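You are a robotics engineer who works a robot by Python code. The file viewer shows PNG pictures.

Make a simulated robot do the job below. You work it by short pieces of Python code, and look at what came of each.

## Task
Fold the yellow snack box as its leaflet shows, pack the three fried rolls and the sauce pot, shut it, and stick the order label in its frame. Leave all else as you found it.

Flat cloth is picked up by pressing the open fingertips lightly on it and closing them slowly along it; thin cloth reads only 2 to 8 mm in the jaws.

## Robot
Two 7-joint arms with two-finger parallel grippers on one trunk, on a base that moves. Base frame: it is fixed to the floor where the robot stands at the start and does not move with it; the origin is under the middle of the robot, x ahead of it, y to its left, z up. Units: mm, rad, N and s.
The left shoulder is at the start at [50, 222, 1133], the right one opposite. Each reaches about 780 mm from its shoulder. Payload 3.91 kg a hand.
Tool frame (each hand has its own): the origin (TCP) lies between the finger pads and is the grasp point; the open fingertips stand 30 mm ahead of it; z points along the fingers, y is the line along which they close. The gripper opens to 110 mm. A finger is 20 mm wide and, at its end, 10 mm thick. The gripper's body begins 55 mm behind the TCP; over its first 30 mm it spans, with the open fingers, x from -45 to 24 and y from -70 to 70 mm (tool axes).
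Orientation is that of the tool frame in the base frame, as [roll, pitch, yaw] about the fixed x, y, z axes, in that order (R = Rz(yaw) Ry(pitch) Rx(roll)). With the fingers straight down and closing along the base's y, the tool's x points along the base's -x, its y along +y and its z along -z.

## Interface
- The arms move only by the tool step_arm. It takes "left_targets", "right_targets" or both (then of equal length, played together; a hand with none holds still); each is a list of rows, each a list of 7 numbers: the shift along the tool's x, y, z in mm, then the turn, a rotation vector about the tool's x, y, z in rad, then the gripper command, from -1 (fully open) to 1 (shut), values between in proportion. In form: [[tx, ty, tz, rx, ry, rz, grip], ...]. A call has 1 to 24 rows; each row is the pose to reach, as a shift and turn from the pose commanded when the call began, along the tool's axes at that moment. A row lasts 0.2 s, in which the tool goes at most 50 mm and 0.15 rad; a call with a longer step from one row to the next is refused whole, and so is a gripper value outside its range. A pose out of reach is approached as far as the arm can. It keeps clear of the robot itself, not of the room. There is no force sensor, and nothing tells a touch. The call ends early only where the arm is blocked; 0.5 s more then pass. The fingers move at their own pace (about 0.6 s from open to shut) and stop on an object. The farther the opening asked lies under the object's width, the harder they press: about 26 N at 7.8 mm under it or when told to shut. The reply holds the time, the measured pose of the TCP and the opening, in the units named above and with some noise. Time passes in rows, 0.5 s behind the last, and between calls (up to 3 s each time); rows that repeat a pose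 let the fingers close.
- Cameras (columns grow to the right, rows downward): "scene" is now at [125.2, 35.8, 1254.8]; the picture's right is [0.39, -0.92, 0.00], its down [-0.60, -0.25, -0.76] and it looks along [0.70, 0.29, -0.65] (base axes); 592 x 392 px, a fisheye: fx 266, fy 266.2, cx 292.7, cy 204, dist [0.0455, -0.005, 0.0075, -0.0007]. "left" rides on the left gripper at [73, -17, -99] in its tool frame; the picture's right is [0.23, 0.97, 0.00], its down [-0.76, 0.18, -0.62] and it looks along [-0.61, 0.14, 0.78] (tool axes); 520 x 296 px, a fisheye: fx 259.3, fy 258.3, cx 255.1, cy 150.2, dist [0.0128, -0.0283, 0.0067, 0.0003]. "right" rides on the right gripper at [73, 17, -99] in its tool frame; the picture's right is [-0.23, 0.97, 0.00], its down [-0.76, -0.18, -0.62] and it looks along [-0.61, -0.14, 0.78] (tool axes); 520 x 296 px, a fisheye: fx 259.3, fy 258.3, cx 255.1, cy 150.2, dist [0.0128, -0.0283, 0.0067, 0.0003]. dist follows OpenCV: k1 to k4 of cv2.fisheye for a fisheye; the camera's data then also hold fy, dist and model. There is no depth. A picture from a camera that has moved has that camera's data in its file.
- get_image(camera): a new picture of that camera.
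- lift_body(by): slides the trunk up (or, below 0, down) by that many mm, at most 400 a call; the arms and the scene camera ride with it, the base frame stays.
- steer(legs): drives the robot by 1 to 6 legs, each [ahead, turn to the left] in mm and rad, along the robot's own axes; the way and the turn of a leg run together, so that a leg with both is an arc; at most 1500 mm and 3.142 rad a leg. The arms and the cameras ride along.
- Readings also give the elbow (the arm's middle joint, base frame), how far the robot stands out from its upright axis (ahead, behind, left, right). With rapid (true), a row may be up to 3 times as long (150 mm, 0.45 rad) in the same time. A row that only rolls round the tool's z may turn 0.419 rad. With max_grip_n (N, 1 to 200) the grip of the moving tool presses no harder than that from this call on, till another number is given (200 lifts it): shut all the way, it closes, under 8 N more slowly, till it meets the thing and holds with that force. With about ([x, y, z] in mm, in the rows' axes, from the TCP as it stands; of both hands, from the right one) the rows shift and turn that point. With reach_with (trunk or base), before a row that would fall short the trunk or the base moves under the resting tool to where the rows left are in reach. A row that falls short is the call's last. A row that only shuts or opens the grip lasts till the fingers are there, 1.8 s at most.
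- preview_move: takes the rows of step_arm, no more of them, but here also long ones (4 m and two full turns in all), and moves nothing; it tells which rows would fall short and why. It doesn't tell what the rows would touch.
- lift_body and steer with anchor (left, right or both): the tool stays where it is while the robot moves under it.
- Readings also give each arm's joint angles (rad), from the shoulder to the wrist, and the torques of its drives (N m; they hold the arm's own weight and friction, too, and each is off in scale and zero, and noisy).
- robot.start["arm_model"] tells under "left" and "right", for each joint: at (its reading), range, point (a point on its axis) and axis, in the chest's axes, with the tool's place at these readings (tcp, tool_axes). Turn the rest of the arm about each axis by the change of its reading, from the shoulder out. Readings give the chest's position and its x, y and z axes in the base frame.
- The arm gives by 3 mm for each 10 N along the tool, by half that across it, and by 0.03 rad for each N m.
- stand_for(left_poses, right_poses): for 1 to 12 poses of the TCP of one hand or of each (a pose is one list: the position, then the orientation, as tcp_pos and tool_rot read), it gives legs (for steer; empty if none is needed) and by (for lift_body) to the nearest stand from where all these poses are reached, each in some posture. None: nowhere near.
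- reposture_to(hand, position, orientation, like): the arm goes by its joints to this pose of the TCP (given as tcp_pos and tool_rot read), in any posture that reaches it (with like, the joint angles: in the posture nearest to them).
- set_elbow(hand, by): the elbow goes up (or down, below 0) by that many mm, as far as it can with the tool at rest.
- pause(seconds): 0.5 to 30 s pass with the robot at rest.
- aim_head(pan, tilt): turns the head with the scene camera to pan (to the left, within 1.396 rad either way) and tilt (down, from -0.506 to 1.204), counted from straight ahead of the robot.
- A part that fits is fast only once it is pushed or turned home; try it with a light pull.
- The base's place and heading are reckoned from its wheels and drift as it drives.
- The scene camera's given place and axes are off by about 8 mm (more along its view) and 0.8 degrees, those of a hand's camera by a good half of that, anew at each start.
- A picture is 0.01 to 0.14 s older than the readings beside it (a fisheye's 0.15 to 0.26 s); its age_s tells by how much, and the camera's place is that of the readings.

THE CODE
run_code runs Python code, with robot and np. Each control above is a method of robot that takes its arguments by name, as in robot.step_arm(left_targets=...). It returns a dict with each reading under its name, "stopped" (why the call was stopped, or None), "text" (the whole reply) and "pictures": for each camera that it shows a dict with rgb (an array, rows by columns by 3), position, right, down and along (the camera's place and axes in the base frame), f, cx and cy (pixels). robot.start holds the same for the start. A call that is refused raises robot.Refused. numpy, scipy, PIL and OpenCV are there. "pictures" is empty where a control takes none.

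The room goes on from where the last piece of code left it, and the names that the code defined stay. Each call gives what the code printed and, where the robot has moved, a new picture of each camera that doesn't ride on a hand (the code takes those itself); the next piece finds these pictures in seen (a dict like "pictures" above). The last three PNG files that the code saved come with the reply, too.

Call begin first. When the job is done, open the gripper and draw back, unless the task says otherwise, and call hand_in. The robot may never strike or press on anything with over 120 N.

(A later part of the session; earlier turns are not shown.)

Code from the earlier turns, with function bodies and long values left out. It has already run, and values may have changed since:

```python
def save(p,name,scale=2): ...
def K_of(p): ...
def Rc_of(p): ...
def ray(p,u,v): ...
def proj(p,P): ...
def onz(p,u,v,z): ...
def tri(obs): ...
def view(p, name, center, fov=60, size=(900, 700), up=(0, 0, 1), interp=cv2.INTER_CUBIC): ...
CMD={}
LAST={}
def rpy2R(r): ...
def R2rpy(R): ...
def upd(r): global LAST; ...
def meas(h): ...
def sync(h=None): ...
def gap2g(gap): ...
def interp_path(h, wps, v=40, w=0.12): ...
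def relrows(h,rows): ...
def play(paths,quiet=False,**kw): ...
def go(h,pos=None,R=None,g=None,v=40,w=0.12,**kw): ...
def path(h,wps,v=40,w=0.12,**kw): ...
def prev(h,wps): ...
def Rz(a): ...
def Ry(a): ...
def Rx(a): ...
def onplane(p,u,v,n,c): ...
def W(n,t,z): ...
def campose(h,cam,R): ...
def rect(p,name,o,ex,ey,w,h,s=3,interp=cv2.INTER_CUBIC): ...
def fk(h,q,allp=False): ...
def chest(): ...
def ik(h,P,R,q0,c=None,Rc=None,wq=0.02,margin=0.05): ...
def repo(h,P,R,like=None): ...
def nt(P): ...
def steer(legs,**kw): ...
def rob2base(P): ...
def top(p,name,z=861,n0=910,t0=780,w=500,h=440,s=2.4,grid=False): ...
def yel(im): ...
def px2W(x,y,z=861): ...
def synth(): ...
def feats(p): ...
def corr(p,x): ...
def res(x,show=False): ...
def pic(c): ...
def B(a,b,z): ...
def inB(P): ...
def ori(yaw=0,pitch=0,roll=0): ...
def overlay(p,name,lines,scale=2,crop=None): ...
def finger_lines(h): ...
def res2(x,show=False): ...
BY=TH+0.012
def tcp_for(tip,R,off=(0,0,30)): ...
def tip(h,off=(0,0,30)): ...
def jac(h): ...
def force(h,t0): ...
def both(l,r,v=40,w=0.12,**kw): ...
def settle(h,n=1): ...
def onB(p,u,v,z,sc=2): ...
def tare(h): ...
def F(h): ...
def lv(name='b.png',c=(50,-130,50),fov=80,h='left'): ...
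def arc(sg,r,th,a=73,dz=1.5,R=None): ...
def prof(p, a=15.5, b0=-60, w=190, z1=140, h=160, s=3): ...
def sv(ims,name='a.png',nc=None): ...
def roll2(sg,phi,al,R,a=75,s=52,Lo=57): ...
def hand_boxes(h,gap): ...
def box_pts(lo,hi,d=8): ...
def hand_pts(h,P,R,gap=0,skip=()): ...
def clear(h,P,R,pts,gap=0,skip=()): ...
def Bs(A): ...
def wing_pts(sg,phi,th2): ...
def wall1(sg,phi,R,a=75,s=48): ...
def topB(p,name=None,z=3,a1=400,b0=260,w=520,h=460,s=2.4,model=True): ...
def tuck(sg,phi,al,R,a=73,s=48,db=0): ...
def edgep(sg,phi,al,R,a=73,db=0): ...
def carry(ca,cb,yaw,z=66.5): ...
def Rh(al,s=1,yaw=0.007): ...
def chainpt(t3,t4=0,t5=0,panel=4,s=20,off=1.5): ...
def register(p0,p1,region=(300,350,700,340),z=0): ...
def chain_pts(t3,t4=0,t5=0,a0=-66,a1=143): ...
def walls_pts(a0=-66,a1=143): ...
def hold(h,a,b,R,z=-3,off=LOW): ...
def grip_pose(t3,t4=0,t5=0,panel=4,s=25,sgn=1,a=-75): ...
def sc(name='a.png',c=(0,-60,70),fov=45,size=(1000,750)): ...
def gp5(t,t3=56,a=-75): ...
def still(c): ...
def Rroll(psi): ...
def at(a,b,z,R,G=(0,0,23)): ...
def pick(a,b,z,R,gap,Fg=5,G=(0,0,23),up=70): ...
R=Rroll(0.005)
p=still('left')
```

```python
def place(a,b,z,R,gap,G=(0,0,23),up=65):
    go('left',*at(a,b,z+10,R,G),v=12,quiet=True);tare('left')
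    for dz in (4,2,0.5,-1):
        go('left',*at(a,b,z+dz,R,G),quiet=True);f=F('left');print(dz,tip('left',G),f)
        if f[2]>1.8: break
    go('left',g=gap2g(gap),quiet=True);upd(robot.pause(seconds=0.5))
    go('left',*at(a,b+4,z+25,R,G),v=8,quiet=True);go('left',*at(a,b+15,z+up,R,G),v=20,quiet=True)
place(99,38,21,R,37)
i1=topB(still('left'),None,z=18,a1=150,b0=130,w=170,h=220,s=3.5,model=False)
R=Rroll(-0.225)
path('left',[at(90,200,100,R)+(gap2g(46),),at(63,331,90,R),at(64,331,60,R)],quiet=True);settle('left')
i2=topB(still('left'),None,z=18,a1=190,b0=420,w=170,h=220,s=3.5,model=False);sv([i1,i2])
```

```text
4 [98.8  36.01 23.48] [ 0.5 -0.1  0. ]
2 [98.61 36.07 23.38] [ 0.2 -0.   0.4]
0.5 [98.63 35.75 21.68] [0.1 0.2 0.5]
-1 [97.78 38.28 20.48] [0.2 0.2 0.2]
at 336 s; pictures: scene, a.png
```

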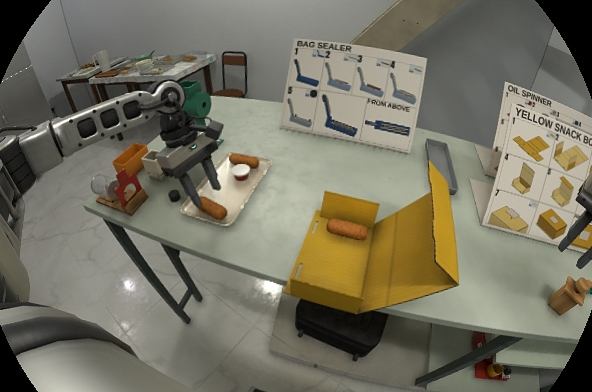

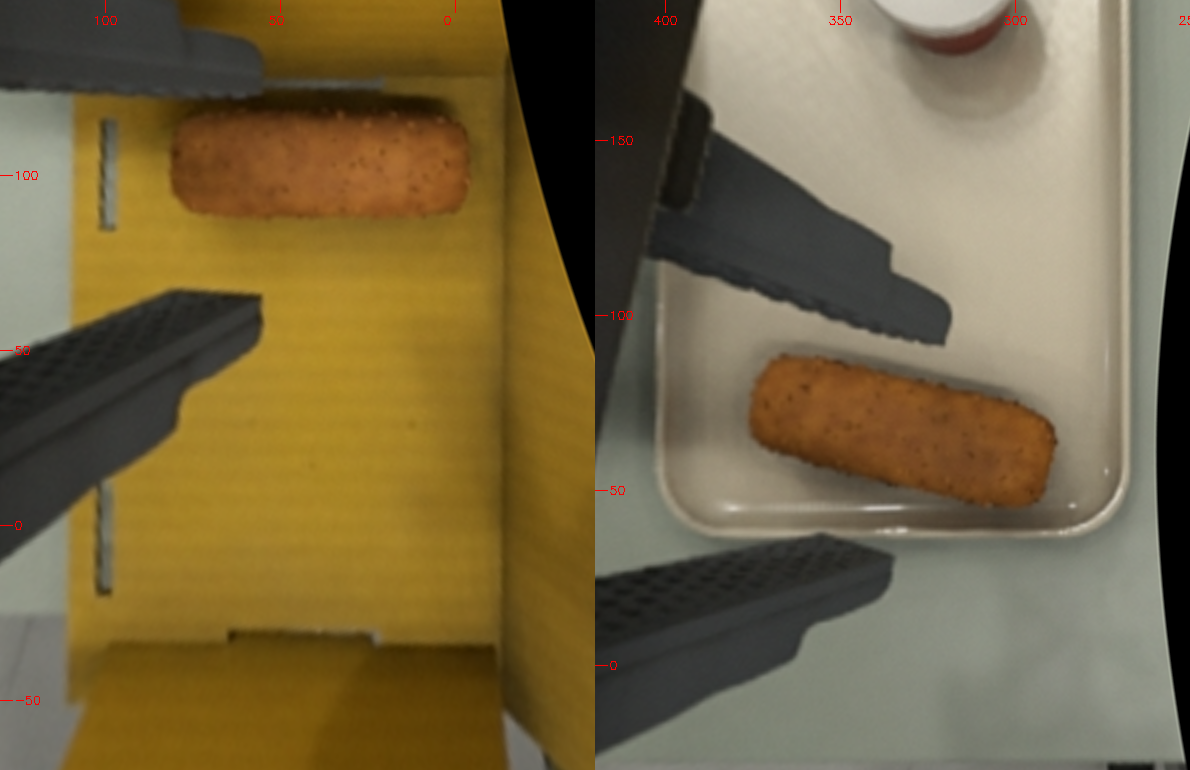

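```python
pick(66,331.5,19,R,41)
assert 24<LAST['left_finger_gap']<34
R=Rroll(0.005)
path('left',[at(70,220,95,R),at(58,60,90,R),at(57,39,55,R)],v=25,quiet=True);settle('left')
i1=topB(still('left'),None,z=18,a1=150,b0=130,w=170,h=220,s=3.5,model=False)
place(57,38,20,R,36)
i2=topB(still('left'),None,z=18,a1=150,b0=130,w=170,h=220,s=3.5,model=False);sv([i1,i2])
```

```text
down [ 65.51 329.93  17.78] [0.1 0.9 1.5]
gap 29.3 [ 0.1  0.2 -0.5]
gap 29.3 [ 0.3  0.  -1.2]
4 [58.17 37.32 23.  ] [-0.6  0.5  0.9]
2 [59.28 37.21 22.4 ] [-0.5  0.5  1.2]
0.5 [58.57 38.35 19.2 ] [-0.5  0.6  1.6]
-1 [58.6  37.72 18.1 ] [-0.4  0.7  1.6]
at 354 s; pictures: scene, a.png
```

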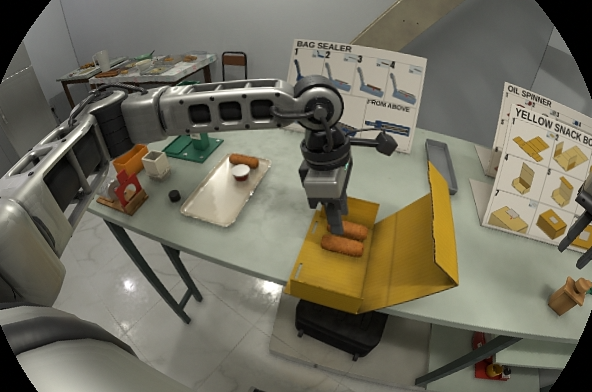

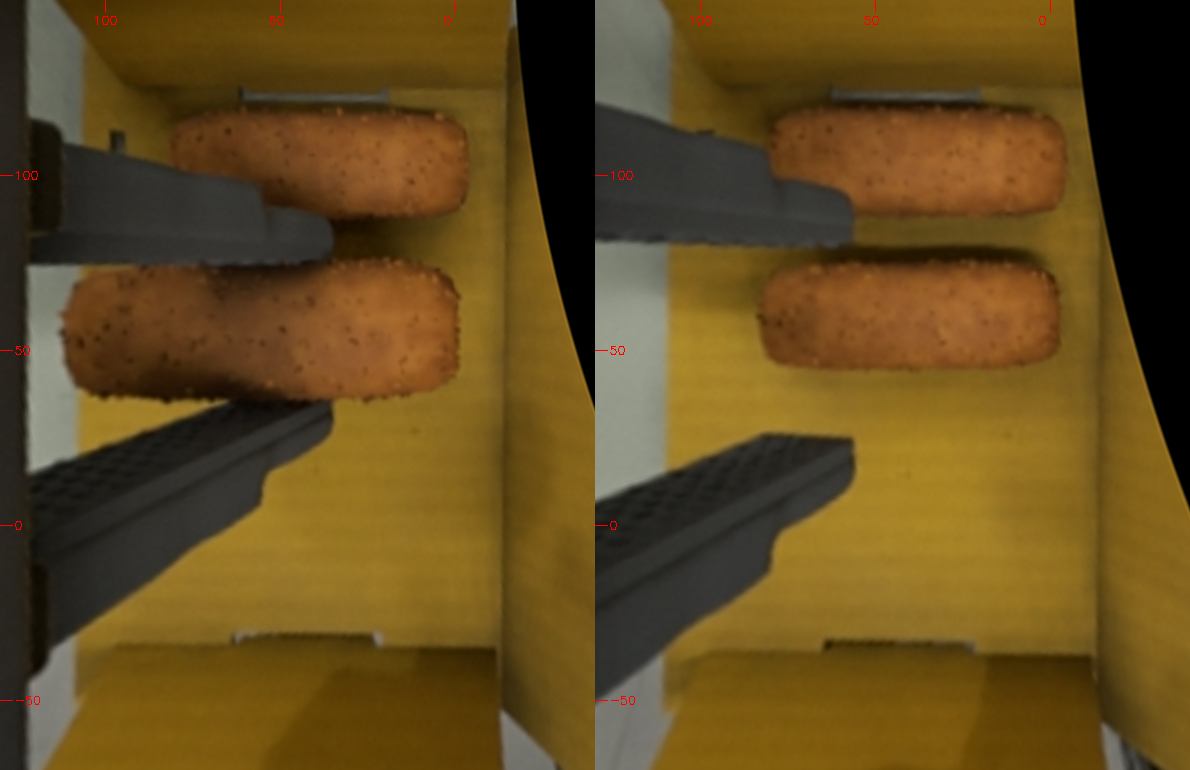

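```python
Rp=ori(0.0,0.12);GP=(0,0,14)
r=prev('left',[at(100,200,130,Rp,GP),at(194,320.5,80,Rp,GP),at(194,320.5,29,Rp,GP),at(-25,66,90,Rp,GP),at(-25,66,30,Rp,GP)])
path('left',[at(70,120,120,Rroll(0))+(gap2g(66),),at(130,260,130,Rp,GP),at(194,320.5,100,Rp,GP),at(194,320.5,70,Rp,GP)],quiet=True);settle('left')
p=still('left');sv([topB(p,None,z=z,a1=280,b0=400,w=160,h=160,s=4,model=False) for z in (30,18)]);print(tip('left',GP))
view(pic('scene'),'b.png',B(194,320,20),fov=16,size=(700,500))
```

```text
every row is in reach
[193.11 322.26  69.82]
at 360 s; pictures: scene, a.png, b.png
```

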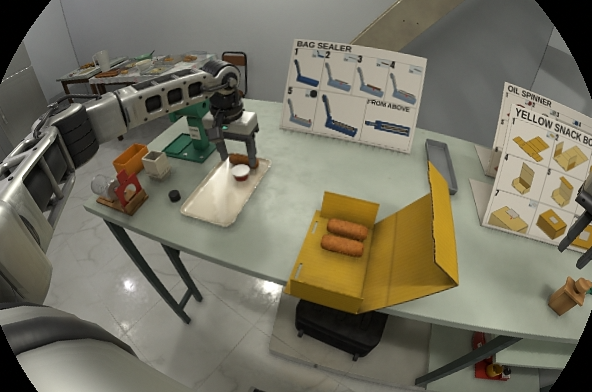

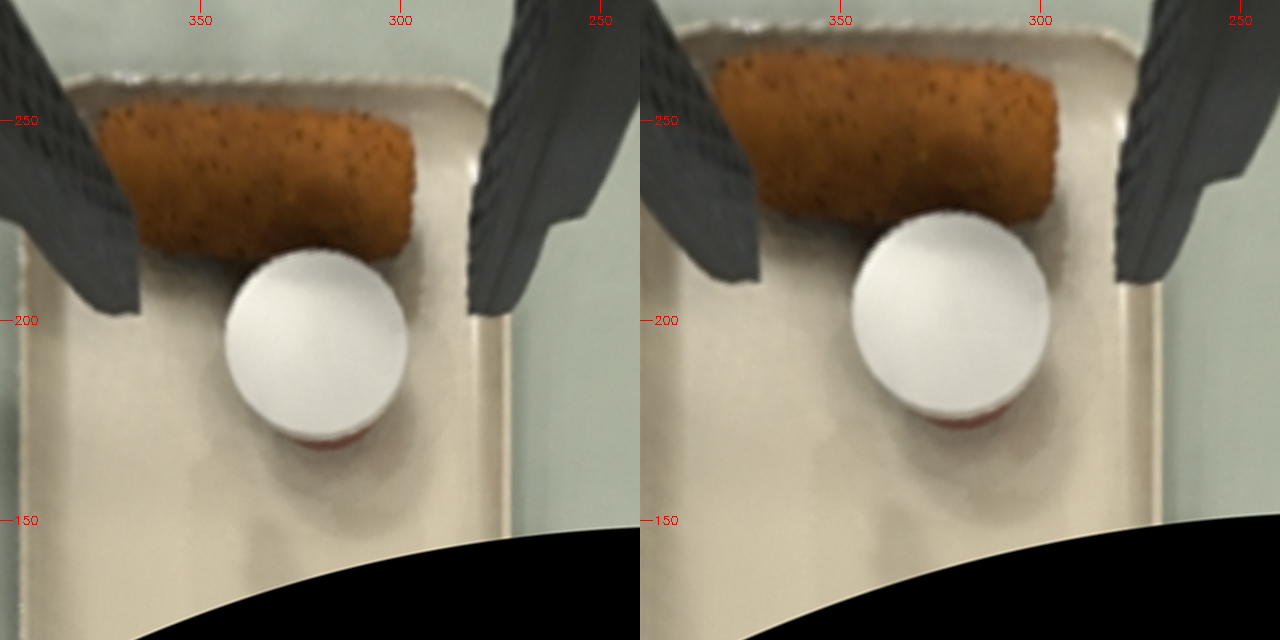

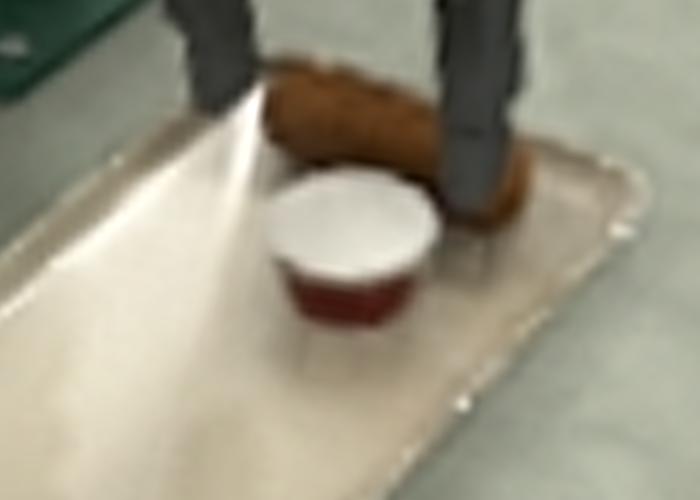

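```python
pick(194,321,26,Rp,60,G=GP)
assert 30<LAST['left_finger_gap']<50
i1=view(still('left'),None,B(194,321,96),fov=60,size=(595,770))
path('left',[at(120,220,110,Rp,GP),at(0,90,110,Rp,GP),at(-20,64,85,Rp,GP)],v=20,quiet=True);settle('left');print(tip('left',GP),LAST['left_finger_gap'])
i2=topB(still('left'),None,z=3,a1=130,b0=130,w=170,h=220,s=3.5,model=False);sv([i1,i2])
```

```text
down [193.71 321.87  24.51] [ 0.5 -0.2 -1.3]
gap 46.2 [ 0.3 -0.1 -0.2]
gap 46.2 [ 0.2 -0.  -0.7]
[-21.17  63.98  85.09] 46.2
at 372 s; pictures: scene, a.png
```

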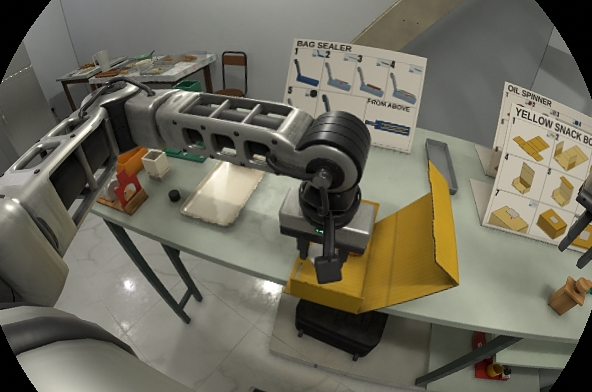

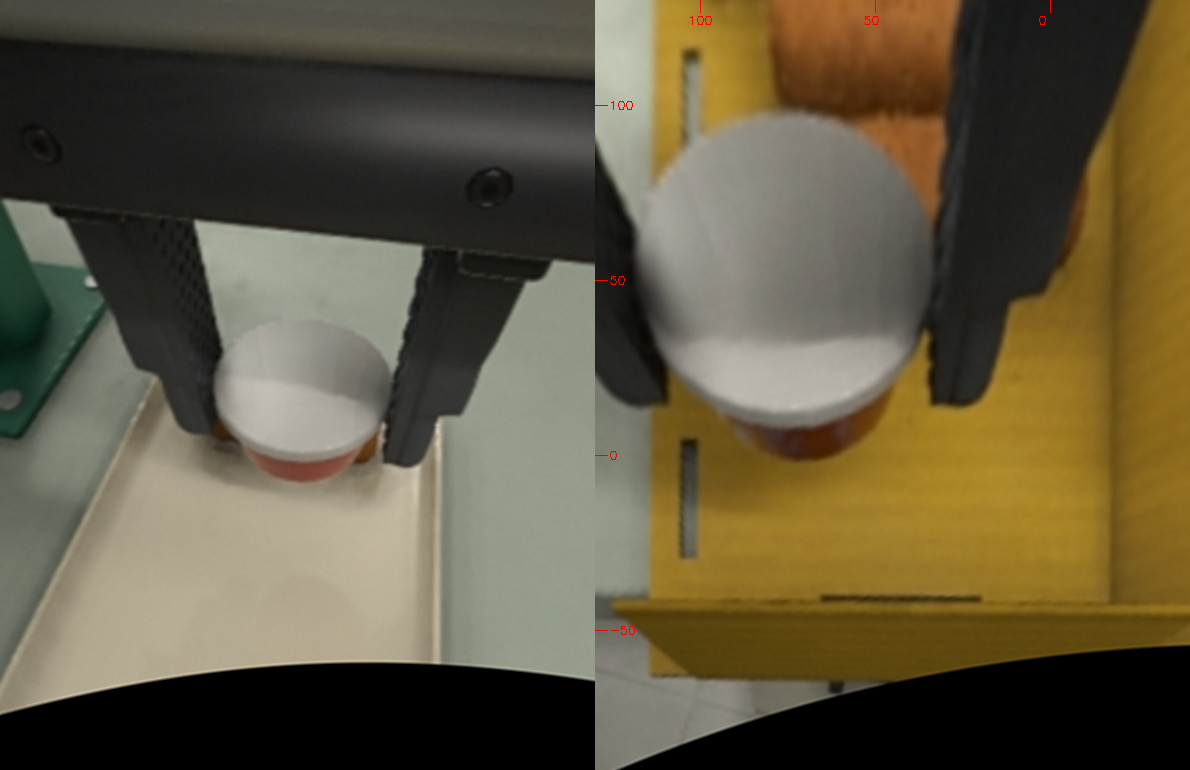

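```python
place(-24,68,25.5,Rp,56,G=GP,up=75)
i1=topB(still('left'),None,z=25,a1=130,b0=130,w=170,h=220,s=3.5,model=False)
R=ori(np.pi/2-0.04,-0.18)
r=prev('left',[at(60,200,140,Rroll(0)),at(200,330,110,R),at(245,337,60,R),at(245,337,18,R)])
sv([i1]);print(LAST['chest position'])
```

```text
4 [-26.38  68.68  29.09] [-0.4  0.5  0.2]
2 [-25.49  68.44  25.1 ] [-0.3 -0.1  0.2]
0.5 [-25.13  68.33  24.89] [-0.4  0.1  0.7]
-1 [-24.65  68.82  22.9 ] [-0.7 -0.1  2.1]
left hand would fall short: row 4 (row 4: joint 4 at its end (1 is at the shoulder); short by 42.0 mm and 0.0 rad; the last pose is in reach with the trunk moved by -50.0 mm; with reach_with the robot looks for a place from which the rows are in reach)
[10.3, 567.1, 1172.9]
at 380 s; pictures: scene, a.png
```

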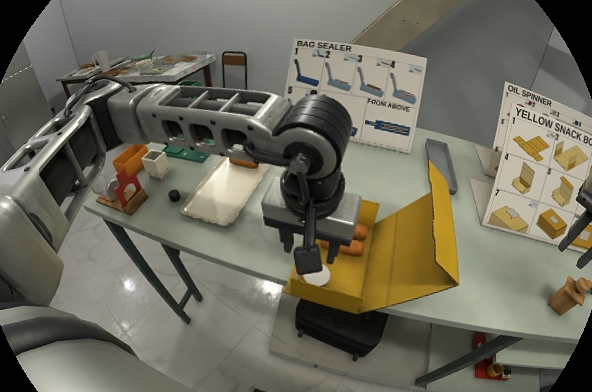

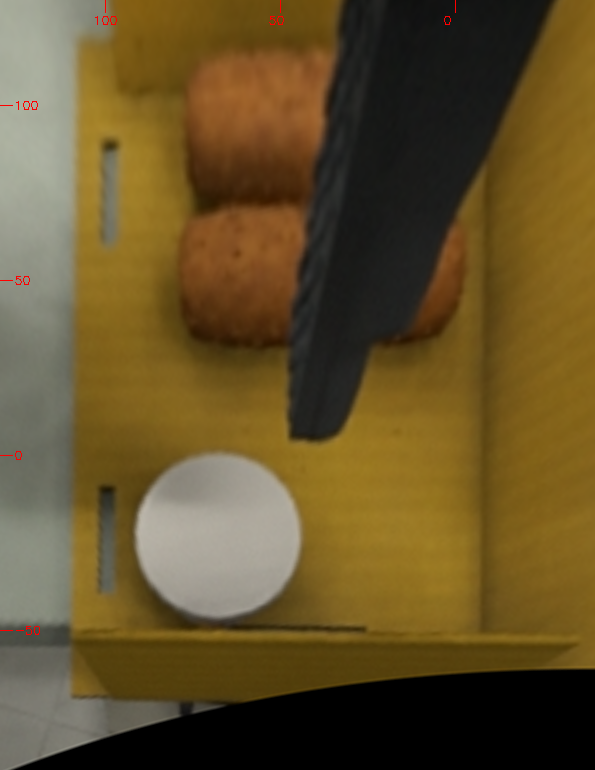

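```python
path('left',[at(20,130,140,Rp,GP),at(100,260,140,Rroll(0))],quiet=True)
upd(robot.lift_body(by=-70,anchor='both'));sync();print(LAST['chest position'],tip('left'),tip('right'))
def Rroll3(psi): return Rz(BY+psi)@Ry(-0.07)@Rz(-BY)@ori(np.pi/2,-0.2)
R=Rroll3(-0.04)
r=prev('left',[at(200,330,110,R),at(245,337,60,R),at(245,337,16,R)])
assert 'every row' in r['text']
path('left',[at(200,330,110,R)+(gap2g(46),),at(245,337,60,R)],quiet=True);settle('left');print(tip('left',(0,0,23)))
topB(still('left'),'a.png',z=18,a1=310,b0=420,w=170,h=150,s=4.5,model=False)
```

```text
[9.0, 566.9, 1100.3] [ 98.3  260.48 132.14] [   9.3  -325.59  179.4 ]
every row is in reach
[246.66 336.51  59.14]
at 387 s; pictures: scene, a.png
```

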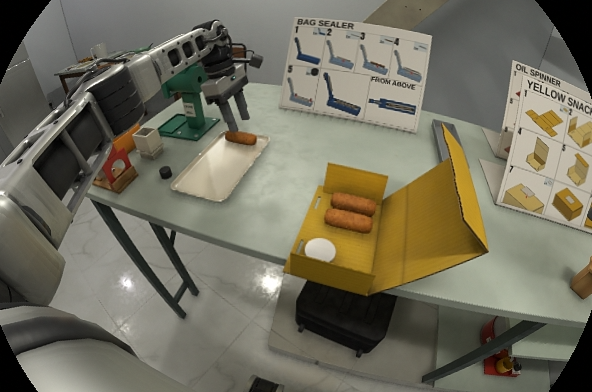

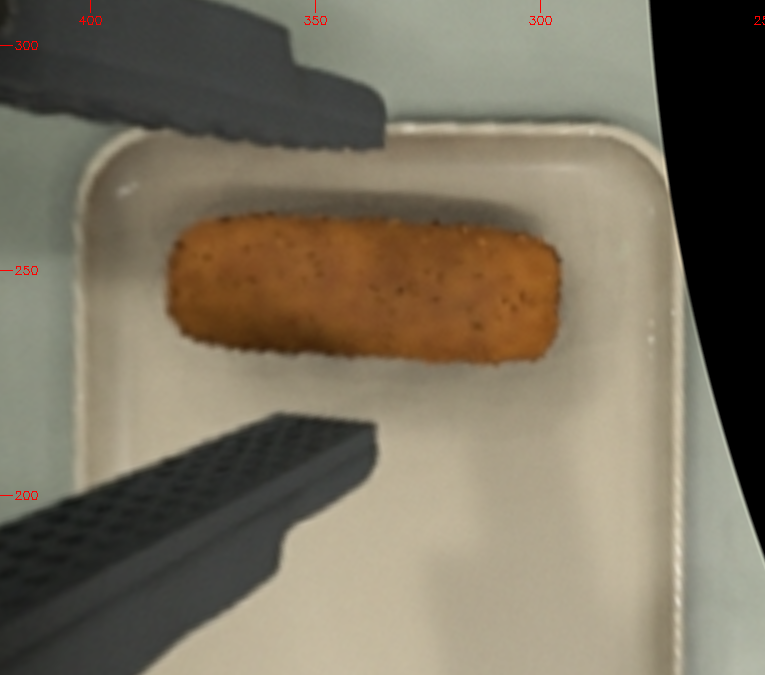

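```python
pick(245,338.5,18,R,40)
assert 24<LAST['left_finger_gap']<34
R=Rroll3(0.005)
print(clear('left',*at(16,31,20,R),chain_pts(56,0,89),36),clear('left',*at(16,31,60,R),chain_pts(56,0,89),36),clear('left',*at(16,31,20,R),walls_pts(),36))
path('left',[at(150,250,100,R),at(30,70,95,R),at(17,33,62,R)],v=25,quiet=True);settle('left');print(tip('left',(0,0,23)))
topB(still('left'),'a.png',z=20,a1=150,b0=130,w=170,h=220,s=3.5,model=False)
```

```text
down [244.78 336.84  16.04] [0.2 0.1 0.4]
gap 29.6 [ 0.2 -0.   0.2]
gap 29.6 [0.4 0.1 0.3]
('cam', 24.2) ('cam', 16.2) ('body', 23.7)
[16.13 33.62 62.72]
at 398 s; pictures: scene, a.png
```

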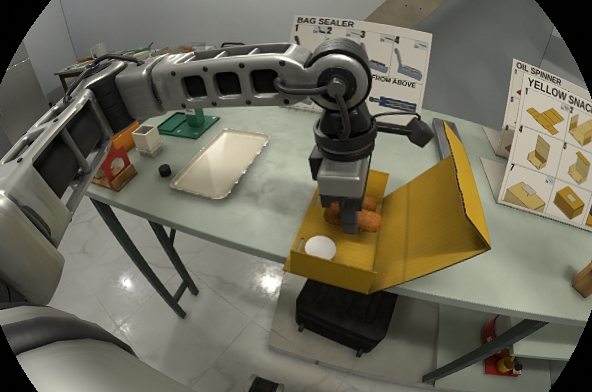

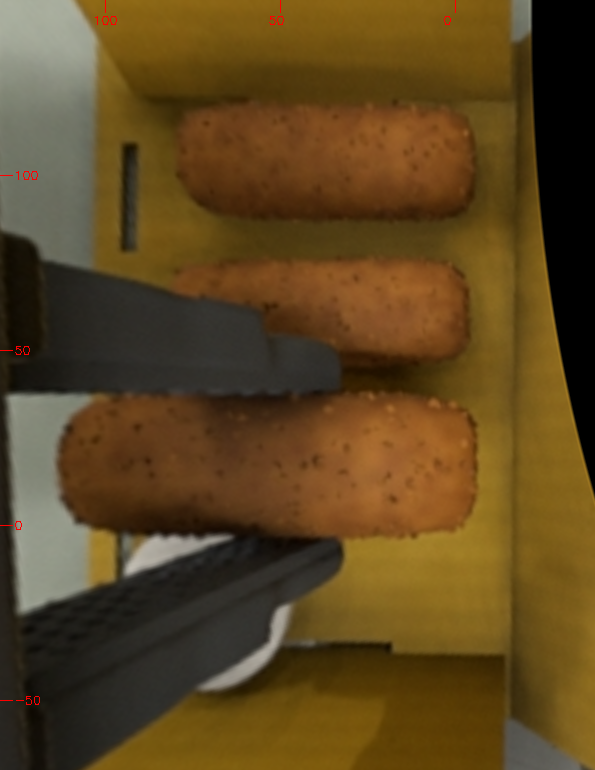

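```python
def place2(a,b,z,R,gap,G=(0,0,23)):
    go('left',*at(a,b,z+10,R,G),v=8,quiet=True);tare('left')
    for dz in (4,2,0.5,-1):
        go('left',*at(a,b,z+dz,R,G),quiet=True);f=F('left');print(dz,tip('left',G),f)
        if f[2]>1.8: break
    go('left',g=gap2g(gap),quiet=True);upd(robot.pause(seconds=0.5))
    go('left',*at(a,b+2,z+30,R,G),v=8,quiet=True);go('left',*at(a,b+40,z+80,R,G),v=20,quiet=True)
place2(17,30,19.5,R,35)
go('left',*at(38,90,125,Rroll(0)),quiet=True)
topB(still('left'),'a.png',z=20,a1=170,b0=140,w=190,h=260,s=3.5,model=False)
```

```text
4 [19.12 30.71 26.41] [-0.2  0.4  1.3]
2 [18.89 30.98 24.01] [-0.   0.2  0.7]
0.5 [17.69 31.53 22.41] [-0.2  0.4  1.2]
-1 [17.1  30.51 20.82] [-0.   0.2  1.1]
at 407 s; pictures: scene, a.png
```

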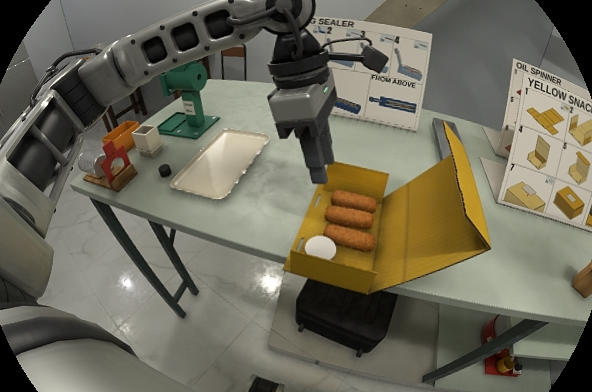

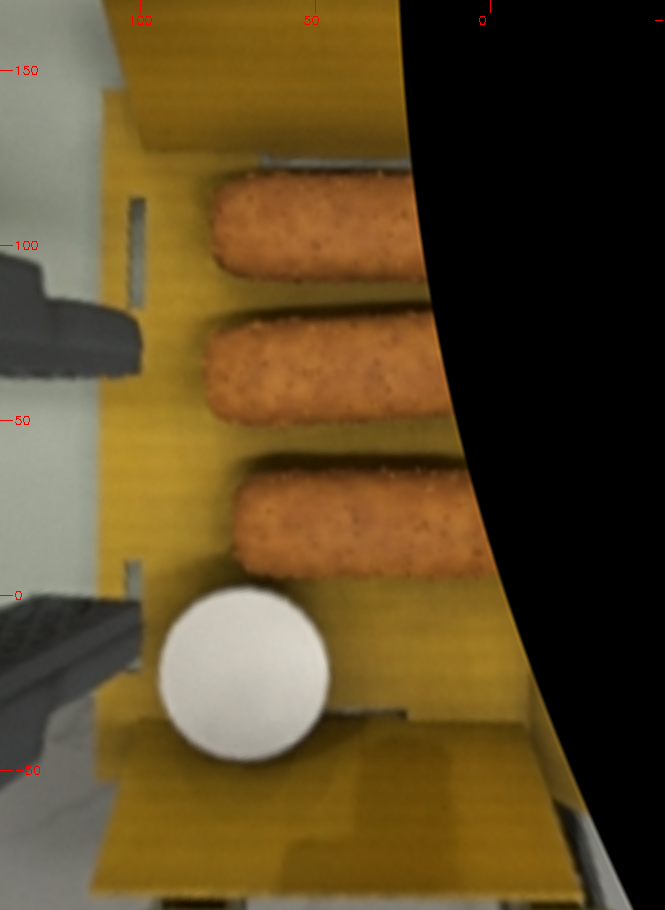

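```python
go('left',B(60,230,170),ori(0.3),g=1,quiet=True)
steer([[-55,0]]);upd(robot.lift_body(by=50));sync();upd(robot.aim_head(pan=0.05,tilt=0.75))
RO=ori(-0.55,0.75);RW=ori(-np.pi/2)
r=prev('left',[(B(0,220,130),RO),(tcp_for(B(5,185,35),RO),RO)]);assert 'every row' in r['text']
r=prev('right',[(B(39,-250,230),RW),(tcp_for(B(39,-160,140),RW),RW),(tcp_for(B(39,-20,175),RW),RW),(tcp_for(B(39,85,62),RW),RW)]);assert 'every row' in r['text']
both([(B(0,220,130),RO),(tcp_for(B(5,185,35),RO),RO)],[(B(39,-250,230),RW,1),(tcp_for(B(39,-165,140),RW),RW)],quiet=True);settle('right')
p=still('scene');sv([prof(p,a=-67,b0=140,w=320,z1=230,h=250,s=2.5)]);topB(p,'b.png',model=False,a1=200,b0=200,w=400,h=300)
view(pic('left'),'c.png',B(39,80,30),fov=60,size=(900,600))
```

```text
None robot n,t [102.77 545.94] hd-TH 0.016 time 411.0
every row is in reach
every row is in reach
at 418 s; pictures: scene, a.png, b.png, c.png
```

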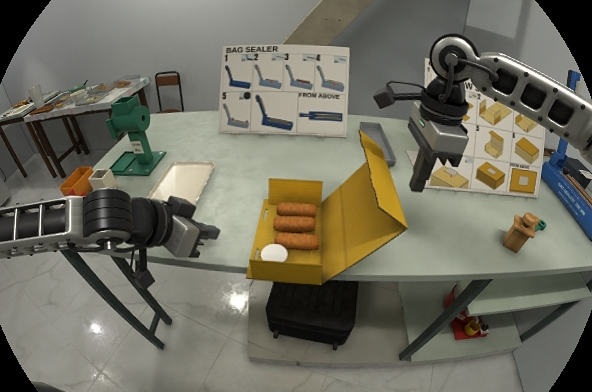

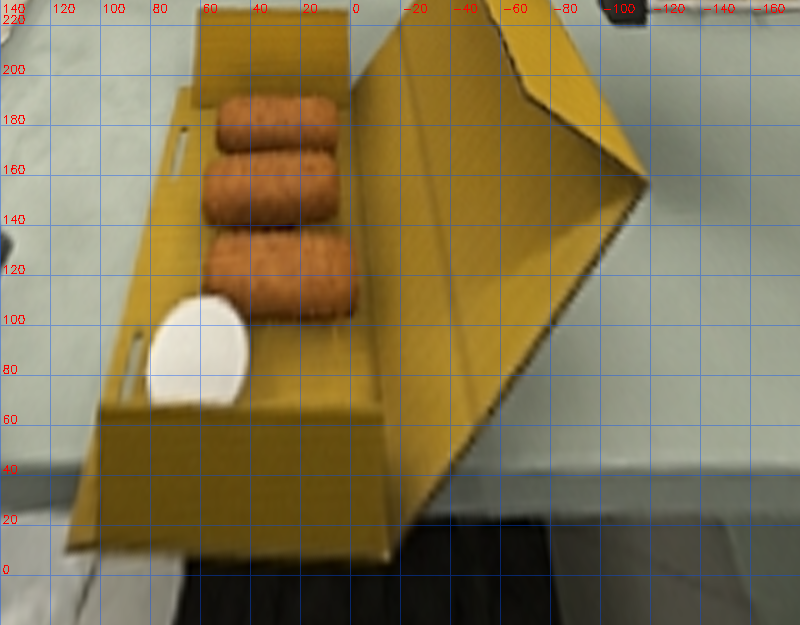

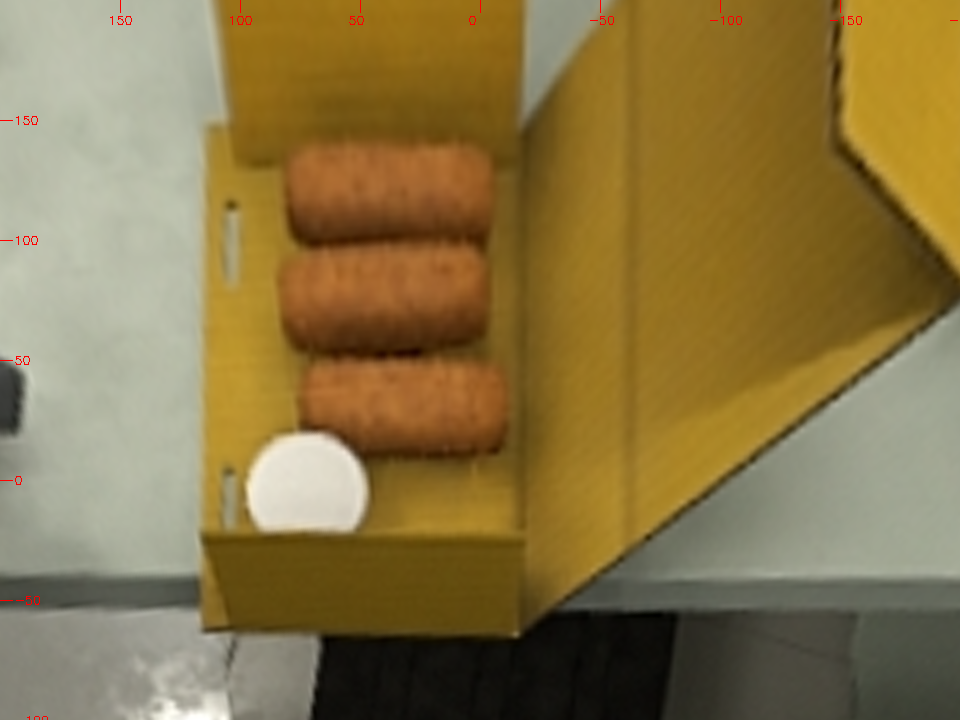

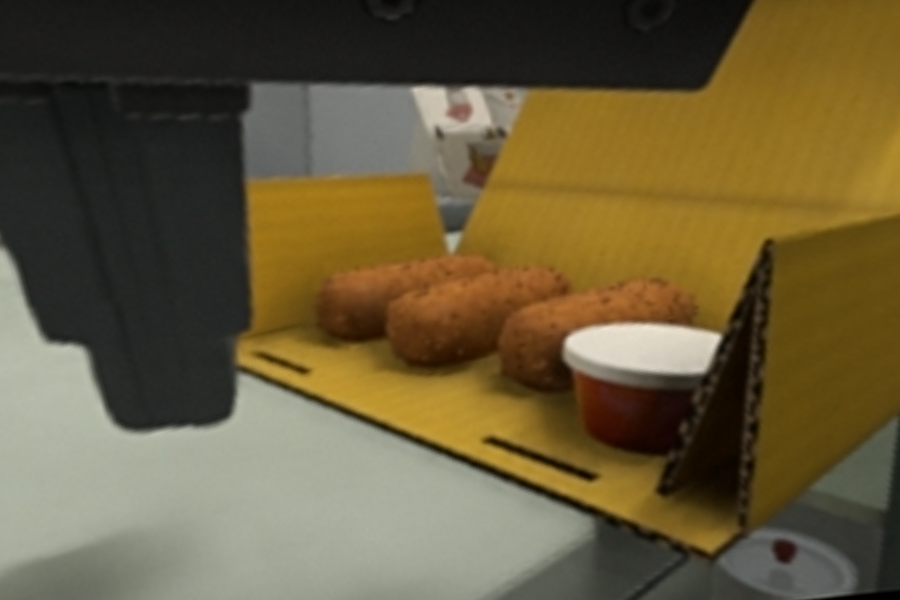

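```python
H3=np.array([-17.,3.]);AC=42
def lidp(t3,t4,s=105,a=None):
    a=AC if a is None else a
    if t3+t4<=90:
        c,_=chainpt(t3,t4,0,4,122,3);c=c-np.array([0,122-s])
    else: c,_=chainpt(t3,t4,0,4,s,3)
    return (tcp_for(B(a,c[0]-10,c[1]),RW),RW)
tare('right');ims=[];im2=[]
for seq in [[(54,0),(58,1),(62,3),(66,6),(70,11),(73,16)],[(76,22),(79,28),(82,34),(84,41)],[(86,48),(88,55),(89,62)]]:
    path('right',[lidp(*t) for t in seq],v=12,quiet=True);print(seq[-1],tip('right'),F('right'))
    ims.append(prof(still('scene'),a=-63,b0=160,w=240,z1=240,h=260,s=2.5))
    if np.linalg.norm(F('right'))>6: break
sv(ims)
```

```text
(73, 16) [ 43.34 -51.08 167.1 ] [-0.3 -0.5 -1.8]
(84, 41) [ 43.62  23.98 153.5 ] [-0.4 -0.9 -0.2]
(89, 62) [ 43.38  63.35 120.2 ] [-0.7 -0.7  0.1]
at 426 s; pictures: scene, a.png
```

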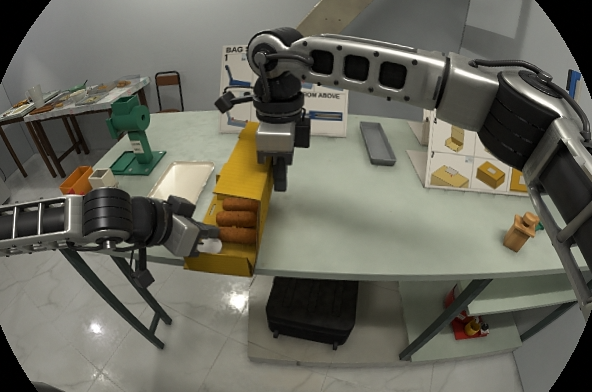

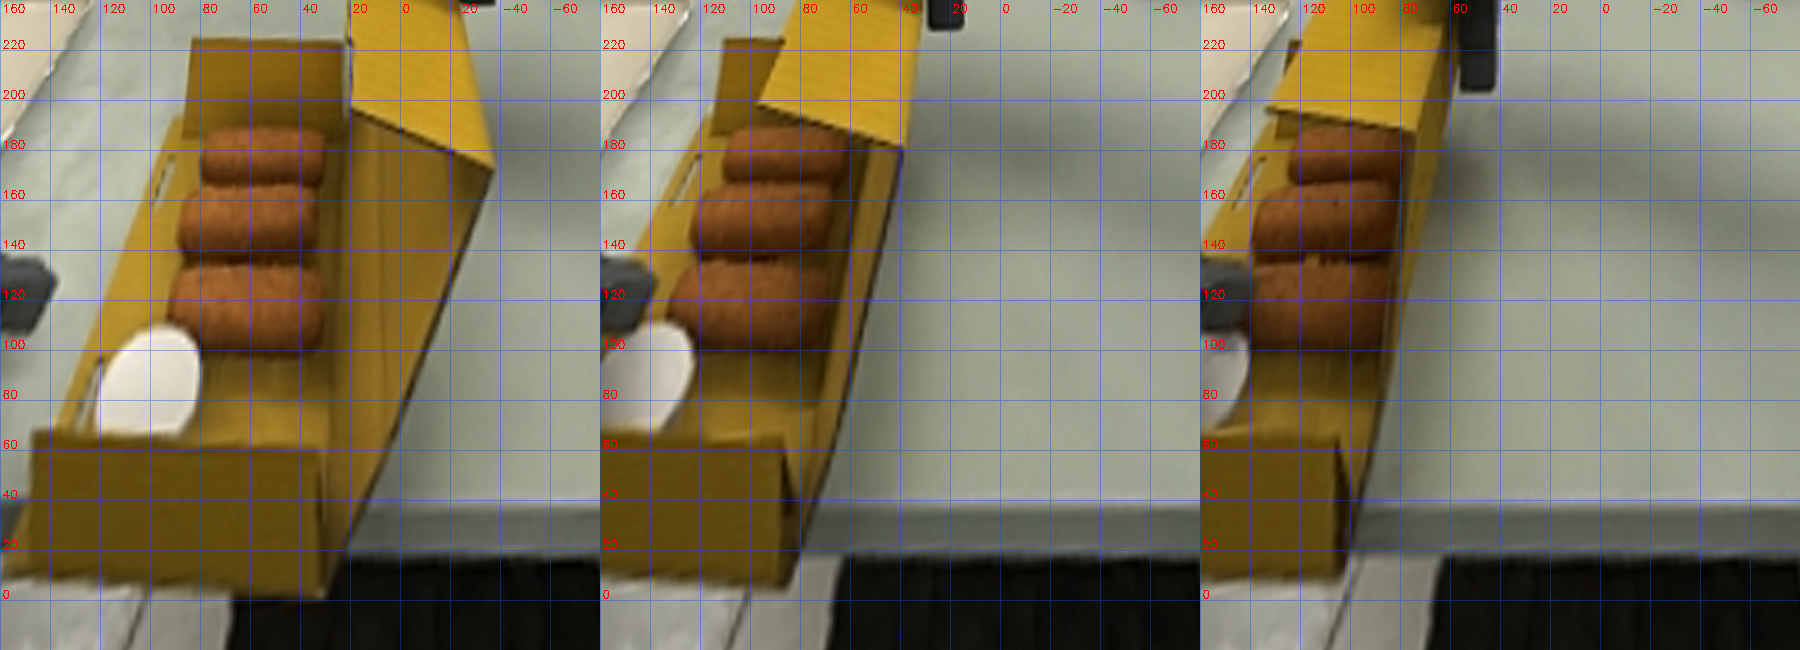

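```python
p=pic('scene');topB(p,'a.png',model=False,a1=220,b0=330,w=400,h=320)
save(pic('left'),'b.png');save(pic('right'),'c.png');print(tip('left'))
```

```text
[  8.2  183.83  35.69]
at 426 s; pictures: a.png, b.png, c.png
```

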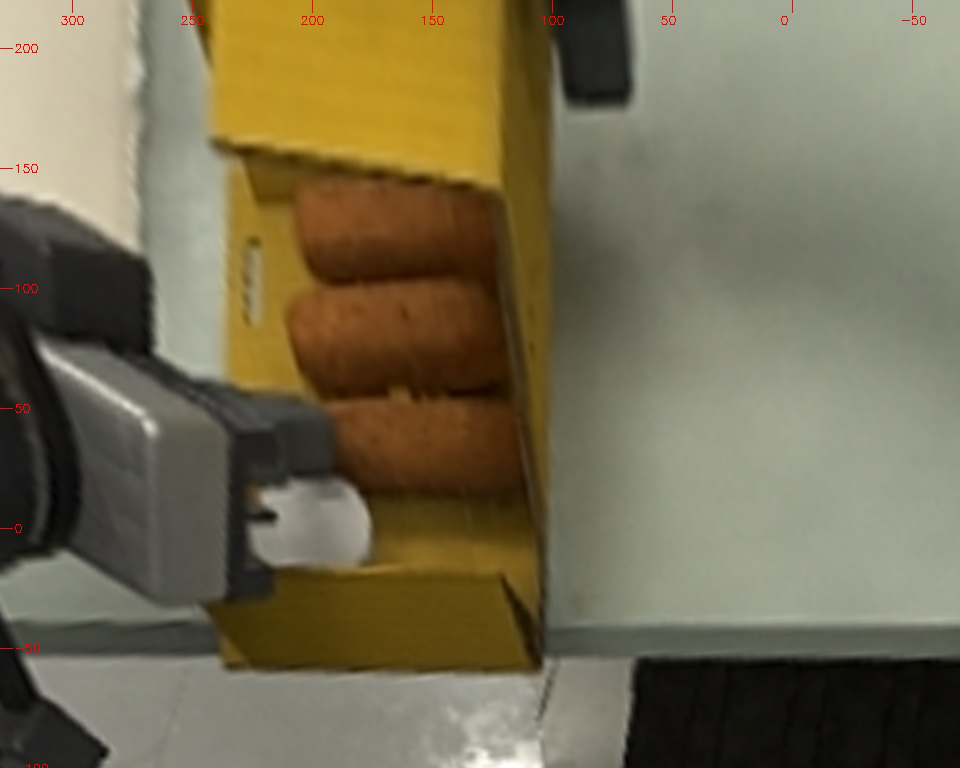

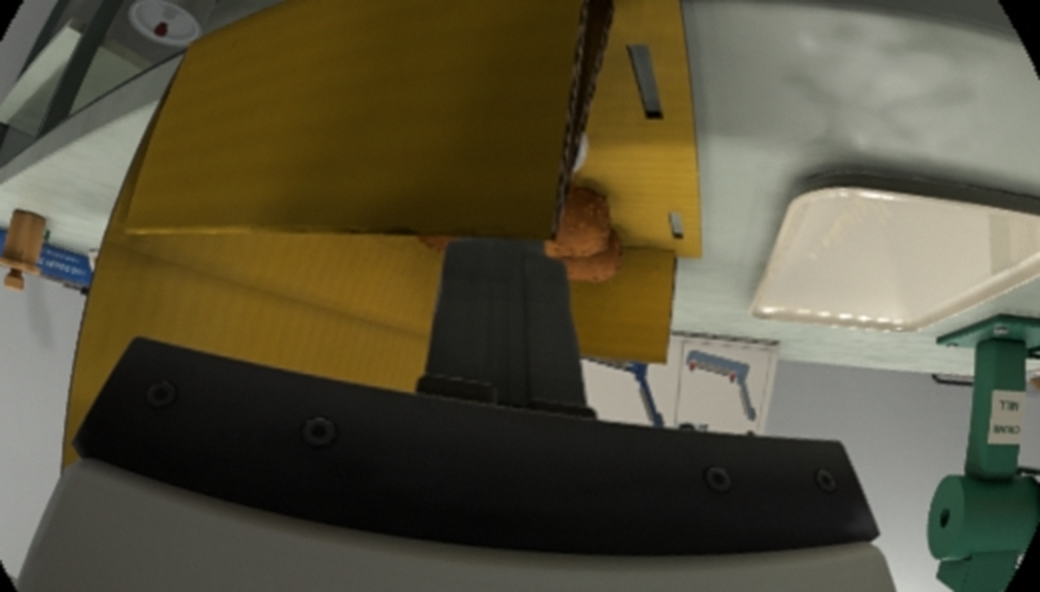

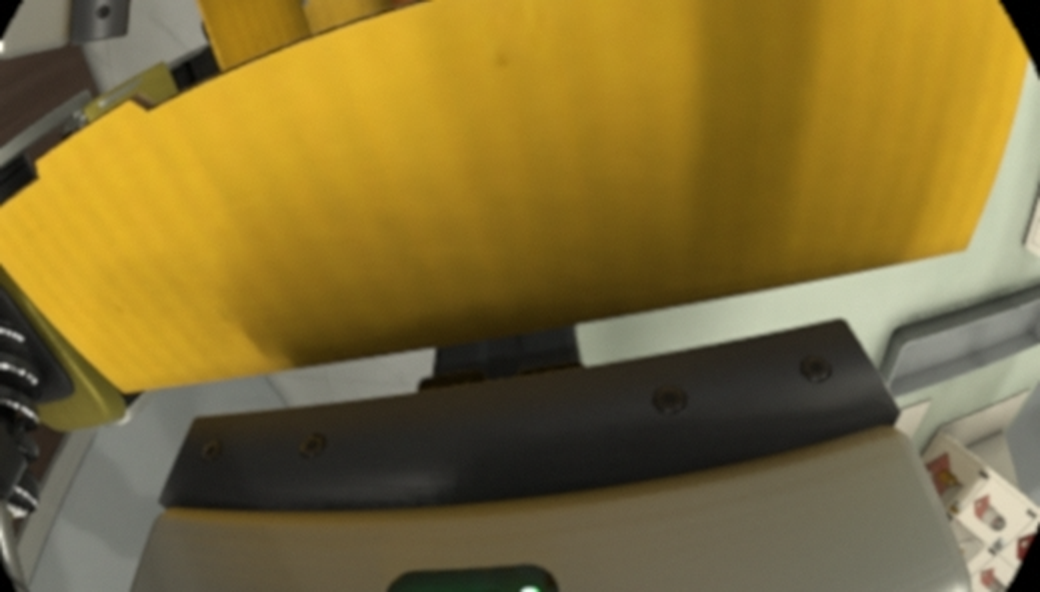

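```python
P,R=CMD['left'];path('left',[(P+[0,0,8]-R[:,2]*15,R)],quiet=True)
path('right',[(tcp_for(B(42,20,130),RW),RW),(tcp_for(B(42,-40,140),RW),RW),(B(30,-200,230),ori(0))],v=12,quiet=True)
path('left',[(B(-10,260,130),ori(-0.3,0.4)),(B(-20,330,200),ori(0))],v=20,quiet=True)
p=still('scene');topB(p,'a.png',model=False,a1=220,b0=330,w=400,h=320);view(p,'b.png',B(42,150,40),fov=45,size=(900,700))
```

```text
at 436 s; pictures: scene, a.png, b.png
```

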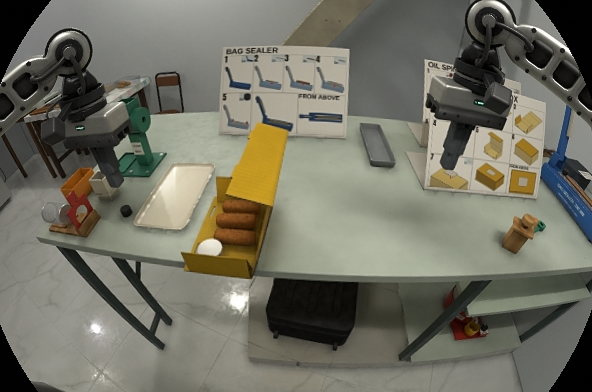

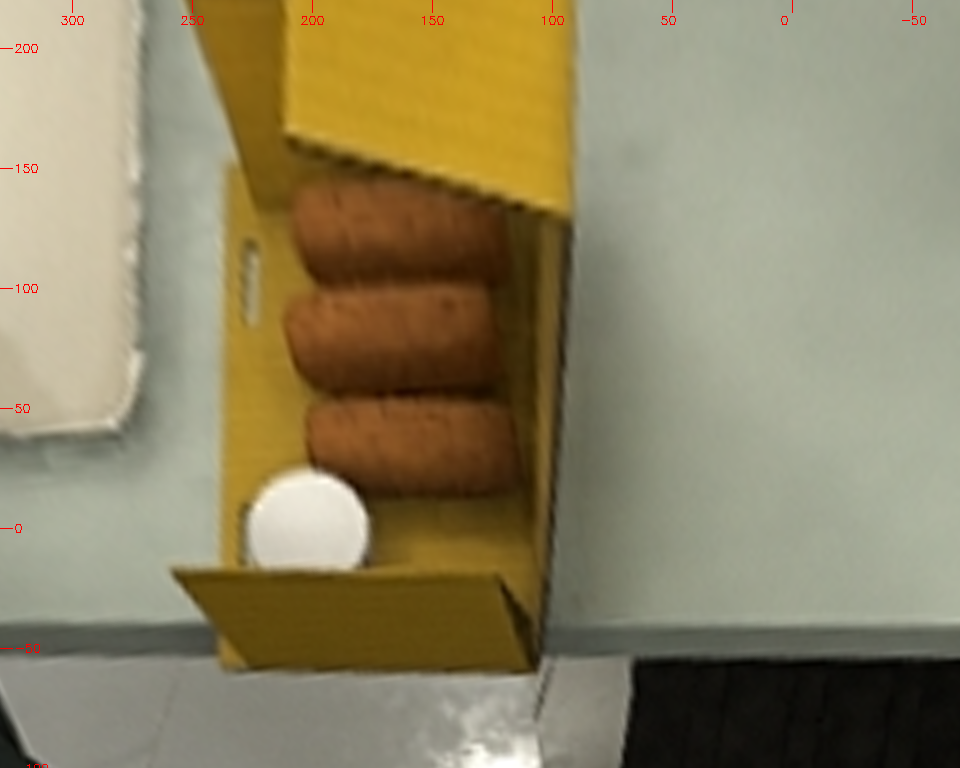

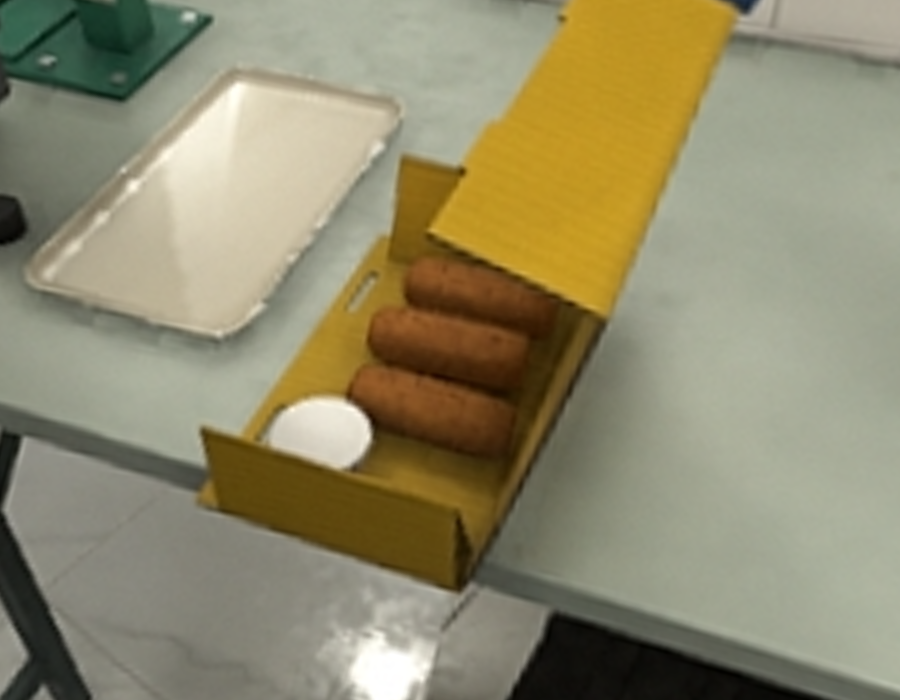

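```python
i1=prof(p,a=-58,b0=270,w=260,z1=240,h=260,s=2.5)
Rq=ori(0,0.6);UP=(-10,0,30)
H3=np.array([106.,3.])
P=tcp_for(B(-62,166,24),Rq,UP);print(clear('left',P,Rq,chain_pts(72,0,89,-58,153),76))
wps=[(tcp_for(B(-85,200,110),Rq,UP),Rq,gap2g(76)),(tcp_for(B(-80,166,50),Rq,UP),Rq),(tcp_for(B(-75,166,24),Rq,UP),Rq)]
r=prev('left',wps);sv([i1])
```

```text
('f-', 19.9)
left hand would fall short: row 1, 2, 3 (row 1: joint 4 at its end (1 is at the shoulder); short by 51.0 mm and 0.175 rad; the last pose is in reach with the trunk moved by 50.0 mm; with reach_with the robot looks for a place from which the rows are in reach)
at 436 s; pictures: scene, a.png
```

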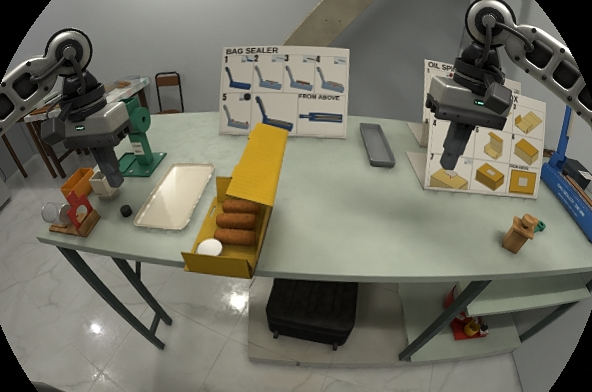

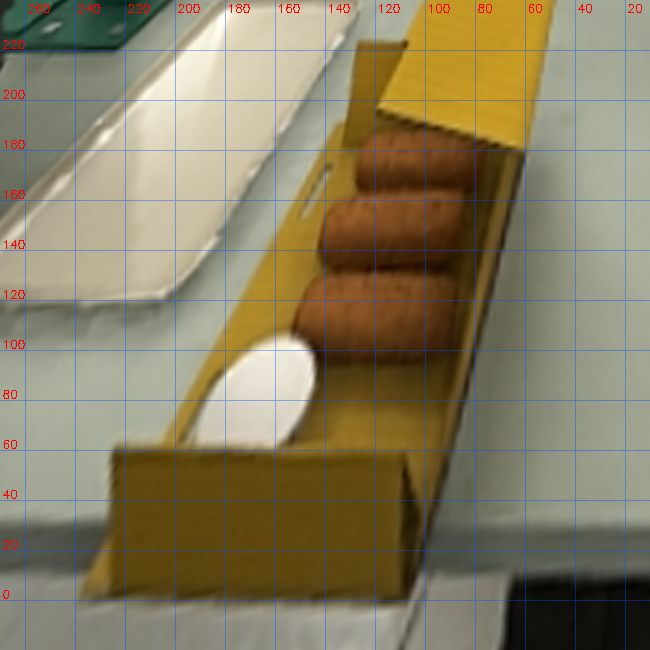

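```python
upd(robot.lift_body(by=70,anchor='both'));sync();print(LAST['chest position'])
Rq=ori(0,0.5)
wps=[(tcp_for(B(-60,230,110),ori(0,0.25),UP),ori(0,0.25),gap2g(76)),(tcp_for(B(-76,190,75),ori(0,0.4),UP),ori(0,0.4)),(tcp_for(B(-76,166,50),Rq,UP),Rq),(tcp_for(B(-72,166,24),Rq,UP),Rq)]
ch=np.vstack([chain_pts(76,0,89,-58,153)])
def walls2(b0,a0,a1): return Bs([(a,b,z) for a in (a0-3,a1+3) for b in np.linspace(b0+2,b0+119,14) for z in np.linspace(0,61,8)])
for P,R,g in interp_path('left',wps,20): print(clear('left',P,R,ch,76),clear('left',P,R,walls2(106,-58,153),76),end='; ')
r=prev('left',wps)
```

```text
[-43.8, 550.6, 1218.9]
('body', 131.0) ('f-', 111.0); ('body', 114.3) ('f-', 96.1); ('body', 98.0) ('f-', 82.7); ('body', 82.1) ('f-', 71.7); ('body', 66.6) ('f-', 62.5); ('body', 51.6) ('f-', 54.3); ('body', 37.1) ('f-', 47.2); ('body', 23.8) ('f-', 36.9); ('body', 18.7) ('f-', 27.4); ('body', 29.6) ('f-', 20.5); ('body', 38.8) ('f-', 15.0); ('f-', 30.4) ('f+', 15.2); ('f-', 26.8) ('f+', 13.2); ('f-', 23.2) ('f+', 11.2); every row is in reach
at 438 s; pictures: scene
```

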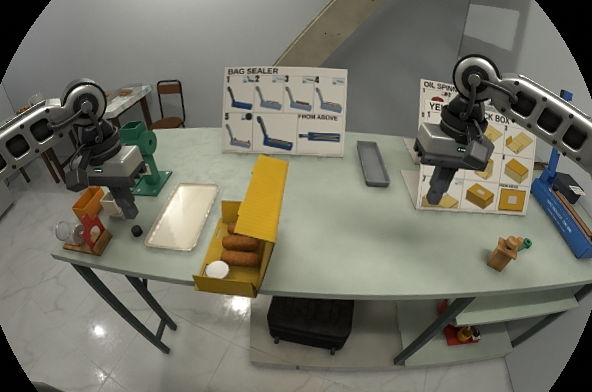

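```python
path('left',wps,v=20,quiet=True);settle('left');tare('left')
go('left',tcp_for(B(-40,166,24),Rq,UP),v=5,quiet=True);print(tip('left',UP),F('left'))
go('left',tcp_for(B(-16,166,24),Rq,UP),v=5,quiet=True);print(tip('left',UP),F('left'))
path('left',[(tcp_for(B(-45,166,30),Rq,UP),Rq),(tcp_for(B(-55,200,70),Rq,UP),Rq),(B(-20,330,180),ori(0))],v=20,quiet=True)
p=still('scene');topB(p,'a.png',model=False,a1=260,b0=330,w=400,h=320)
```

```text
[-39.82 166.75  24.22] [ 0.2 -0.3 -1.4]
[-15.62 167.04  23.52] [ 0.7 -0.1 -2.3]
at 449 s; pictures: scene, a.png
```

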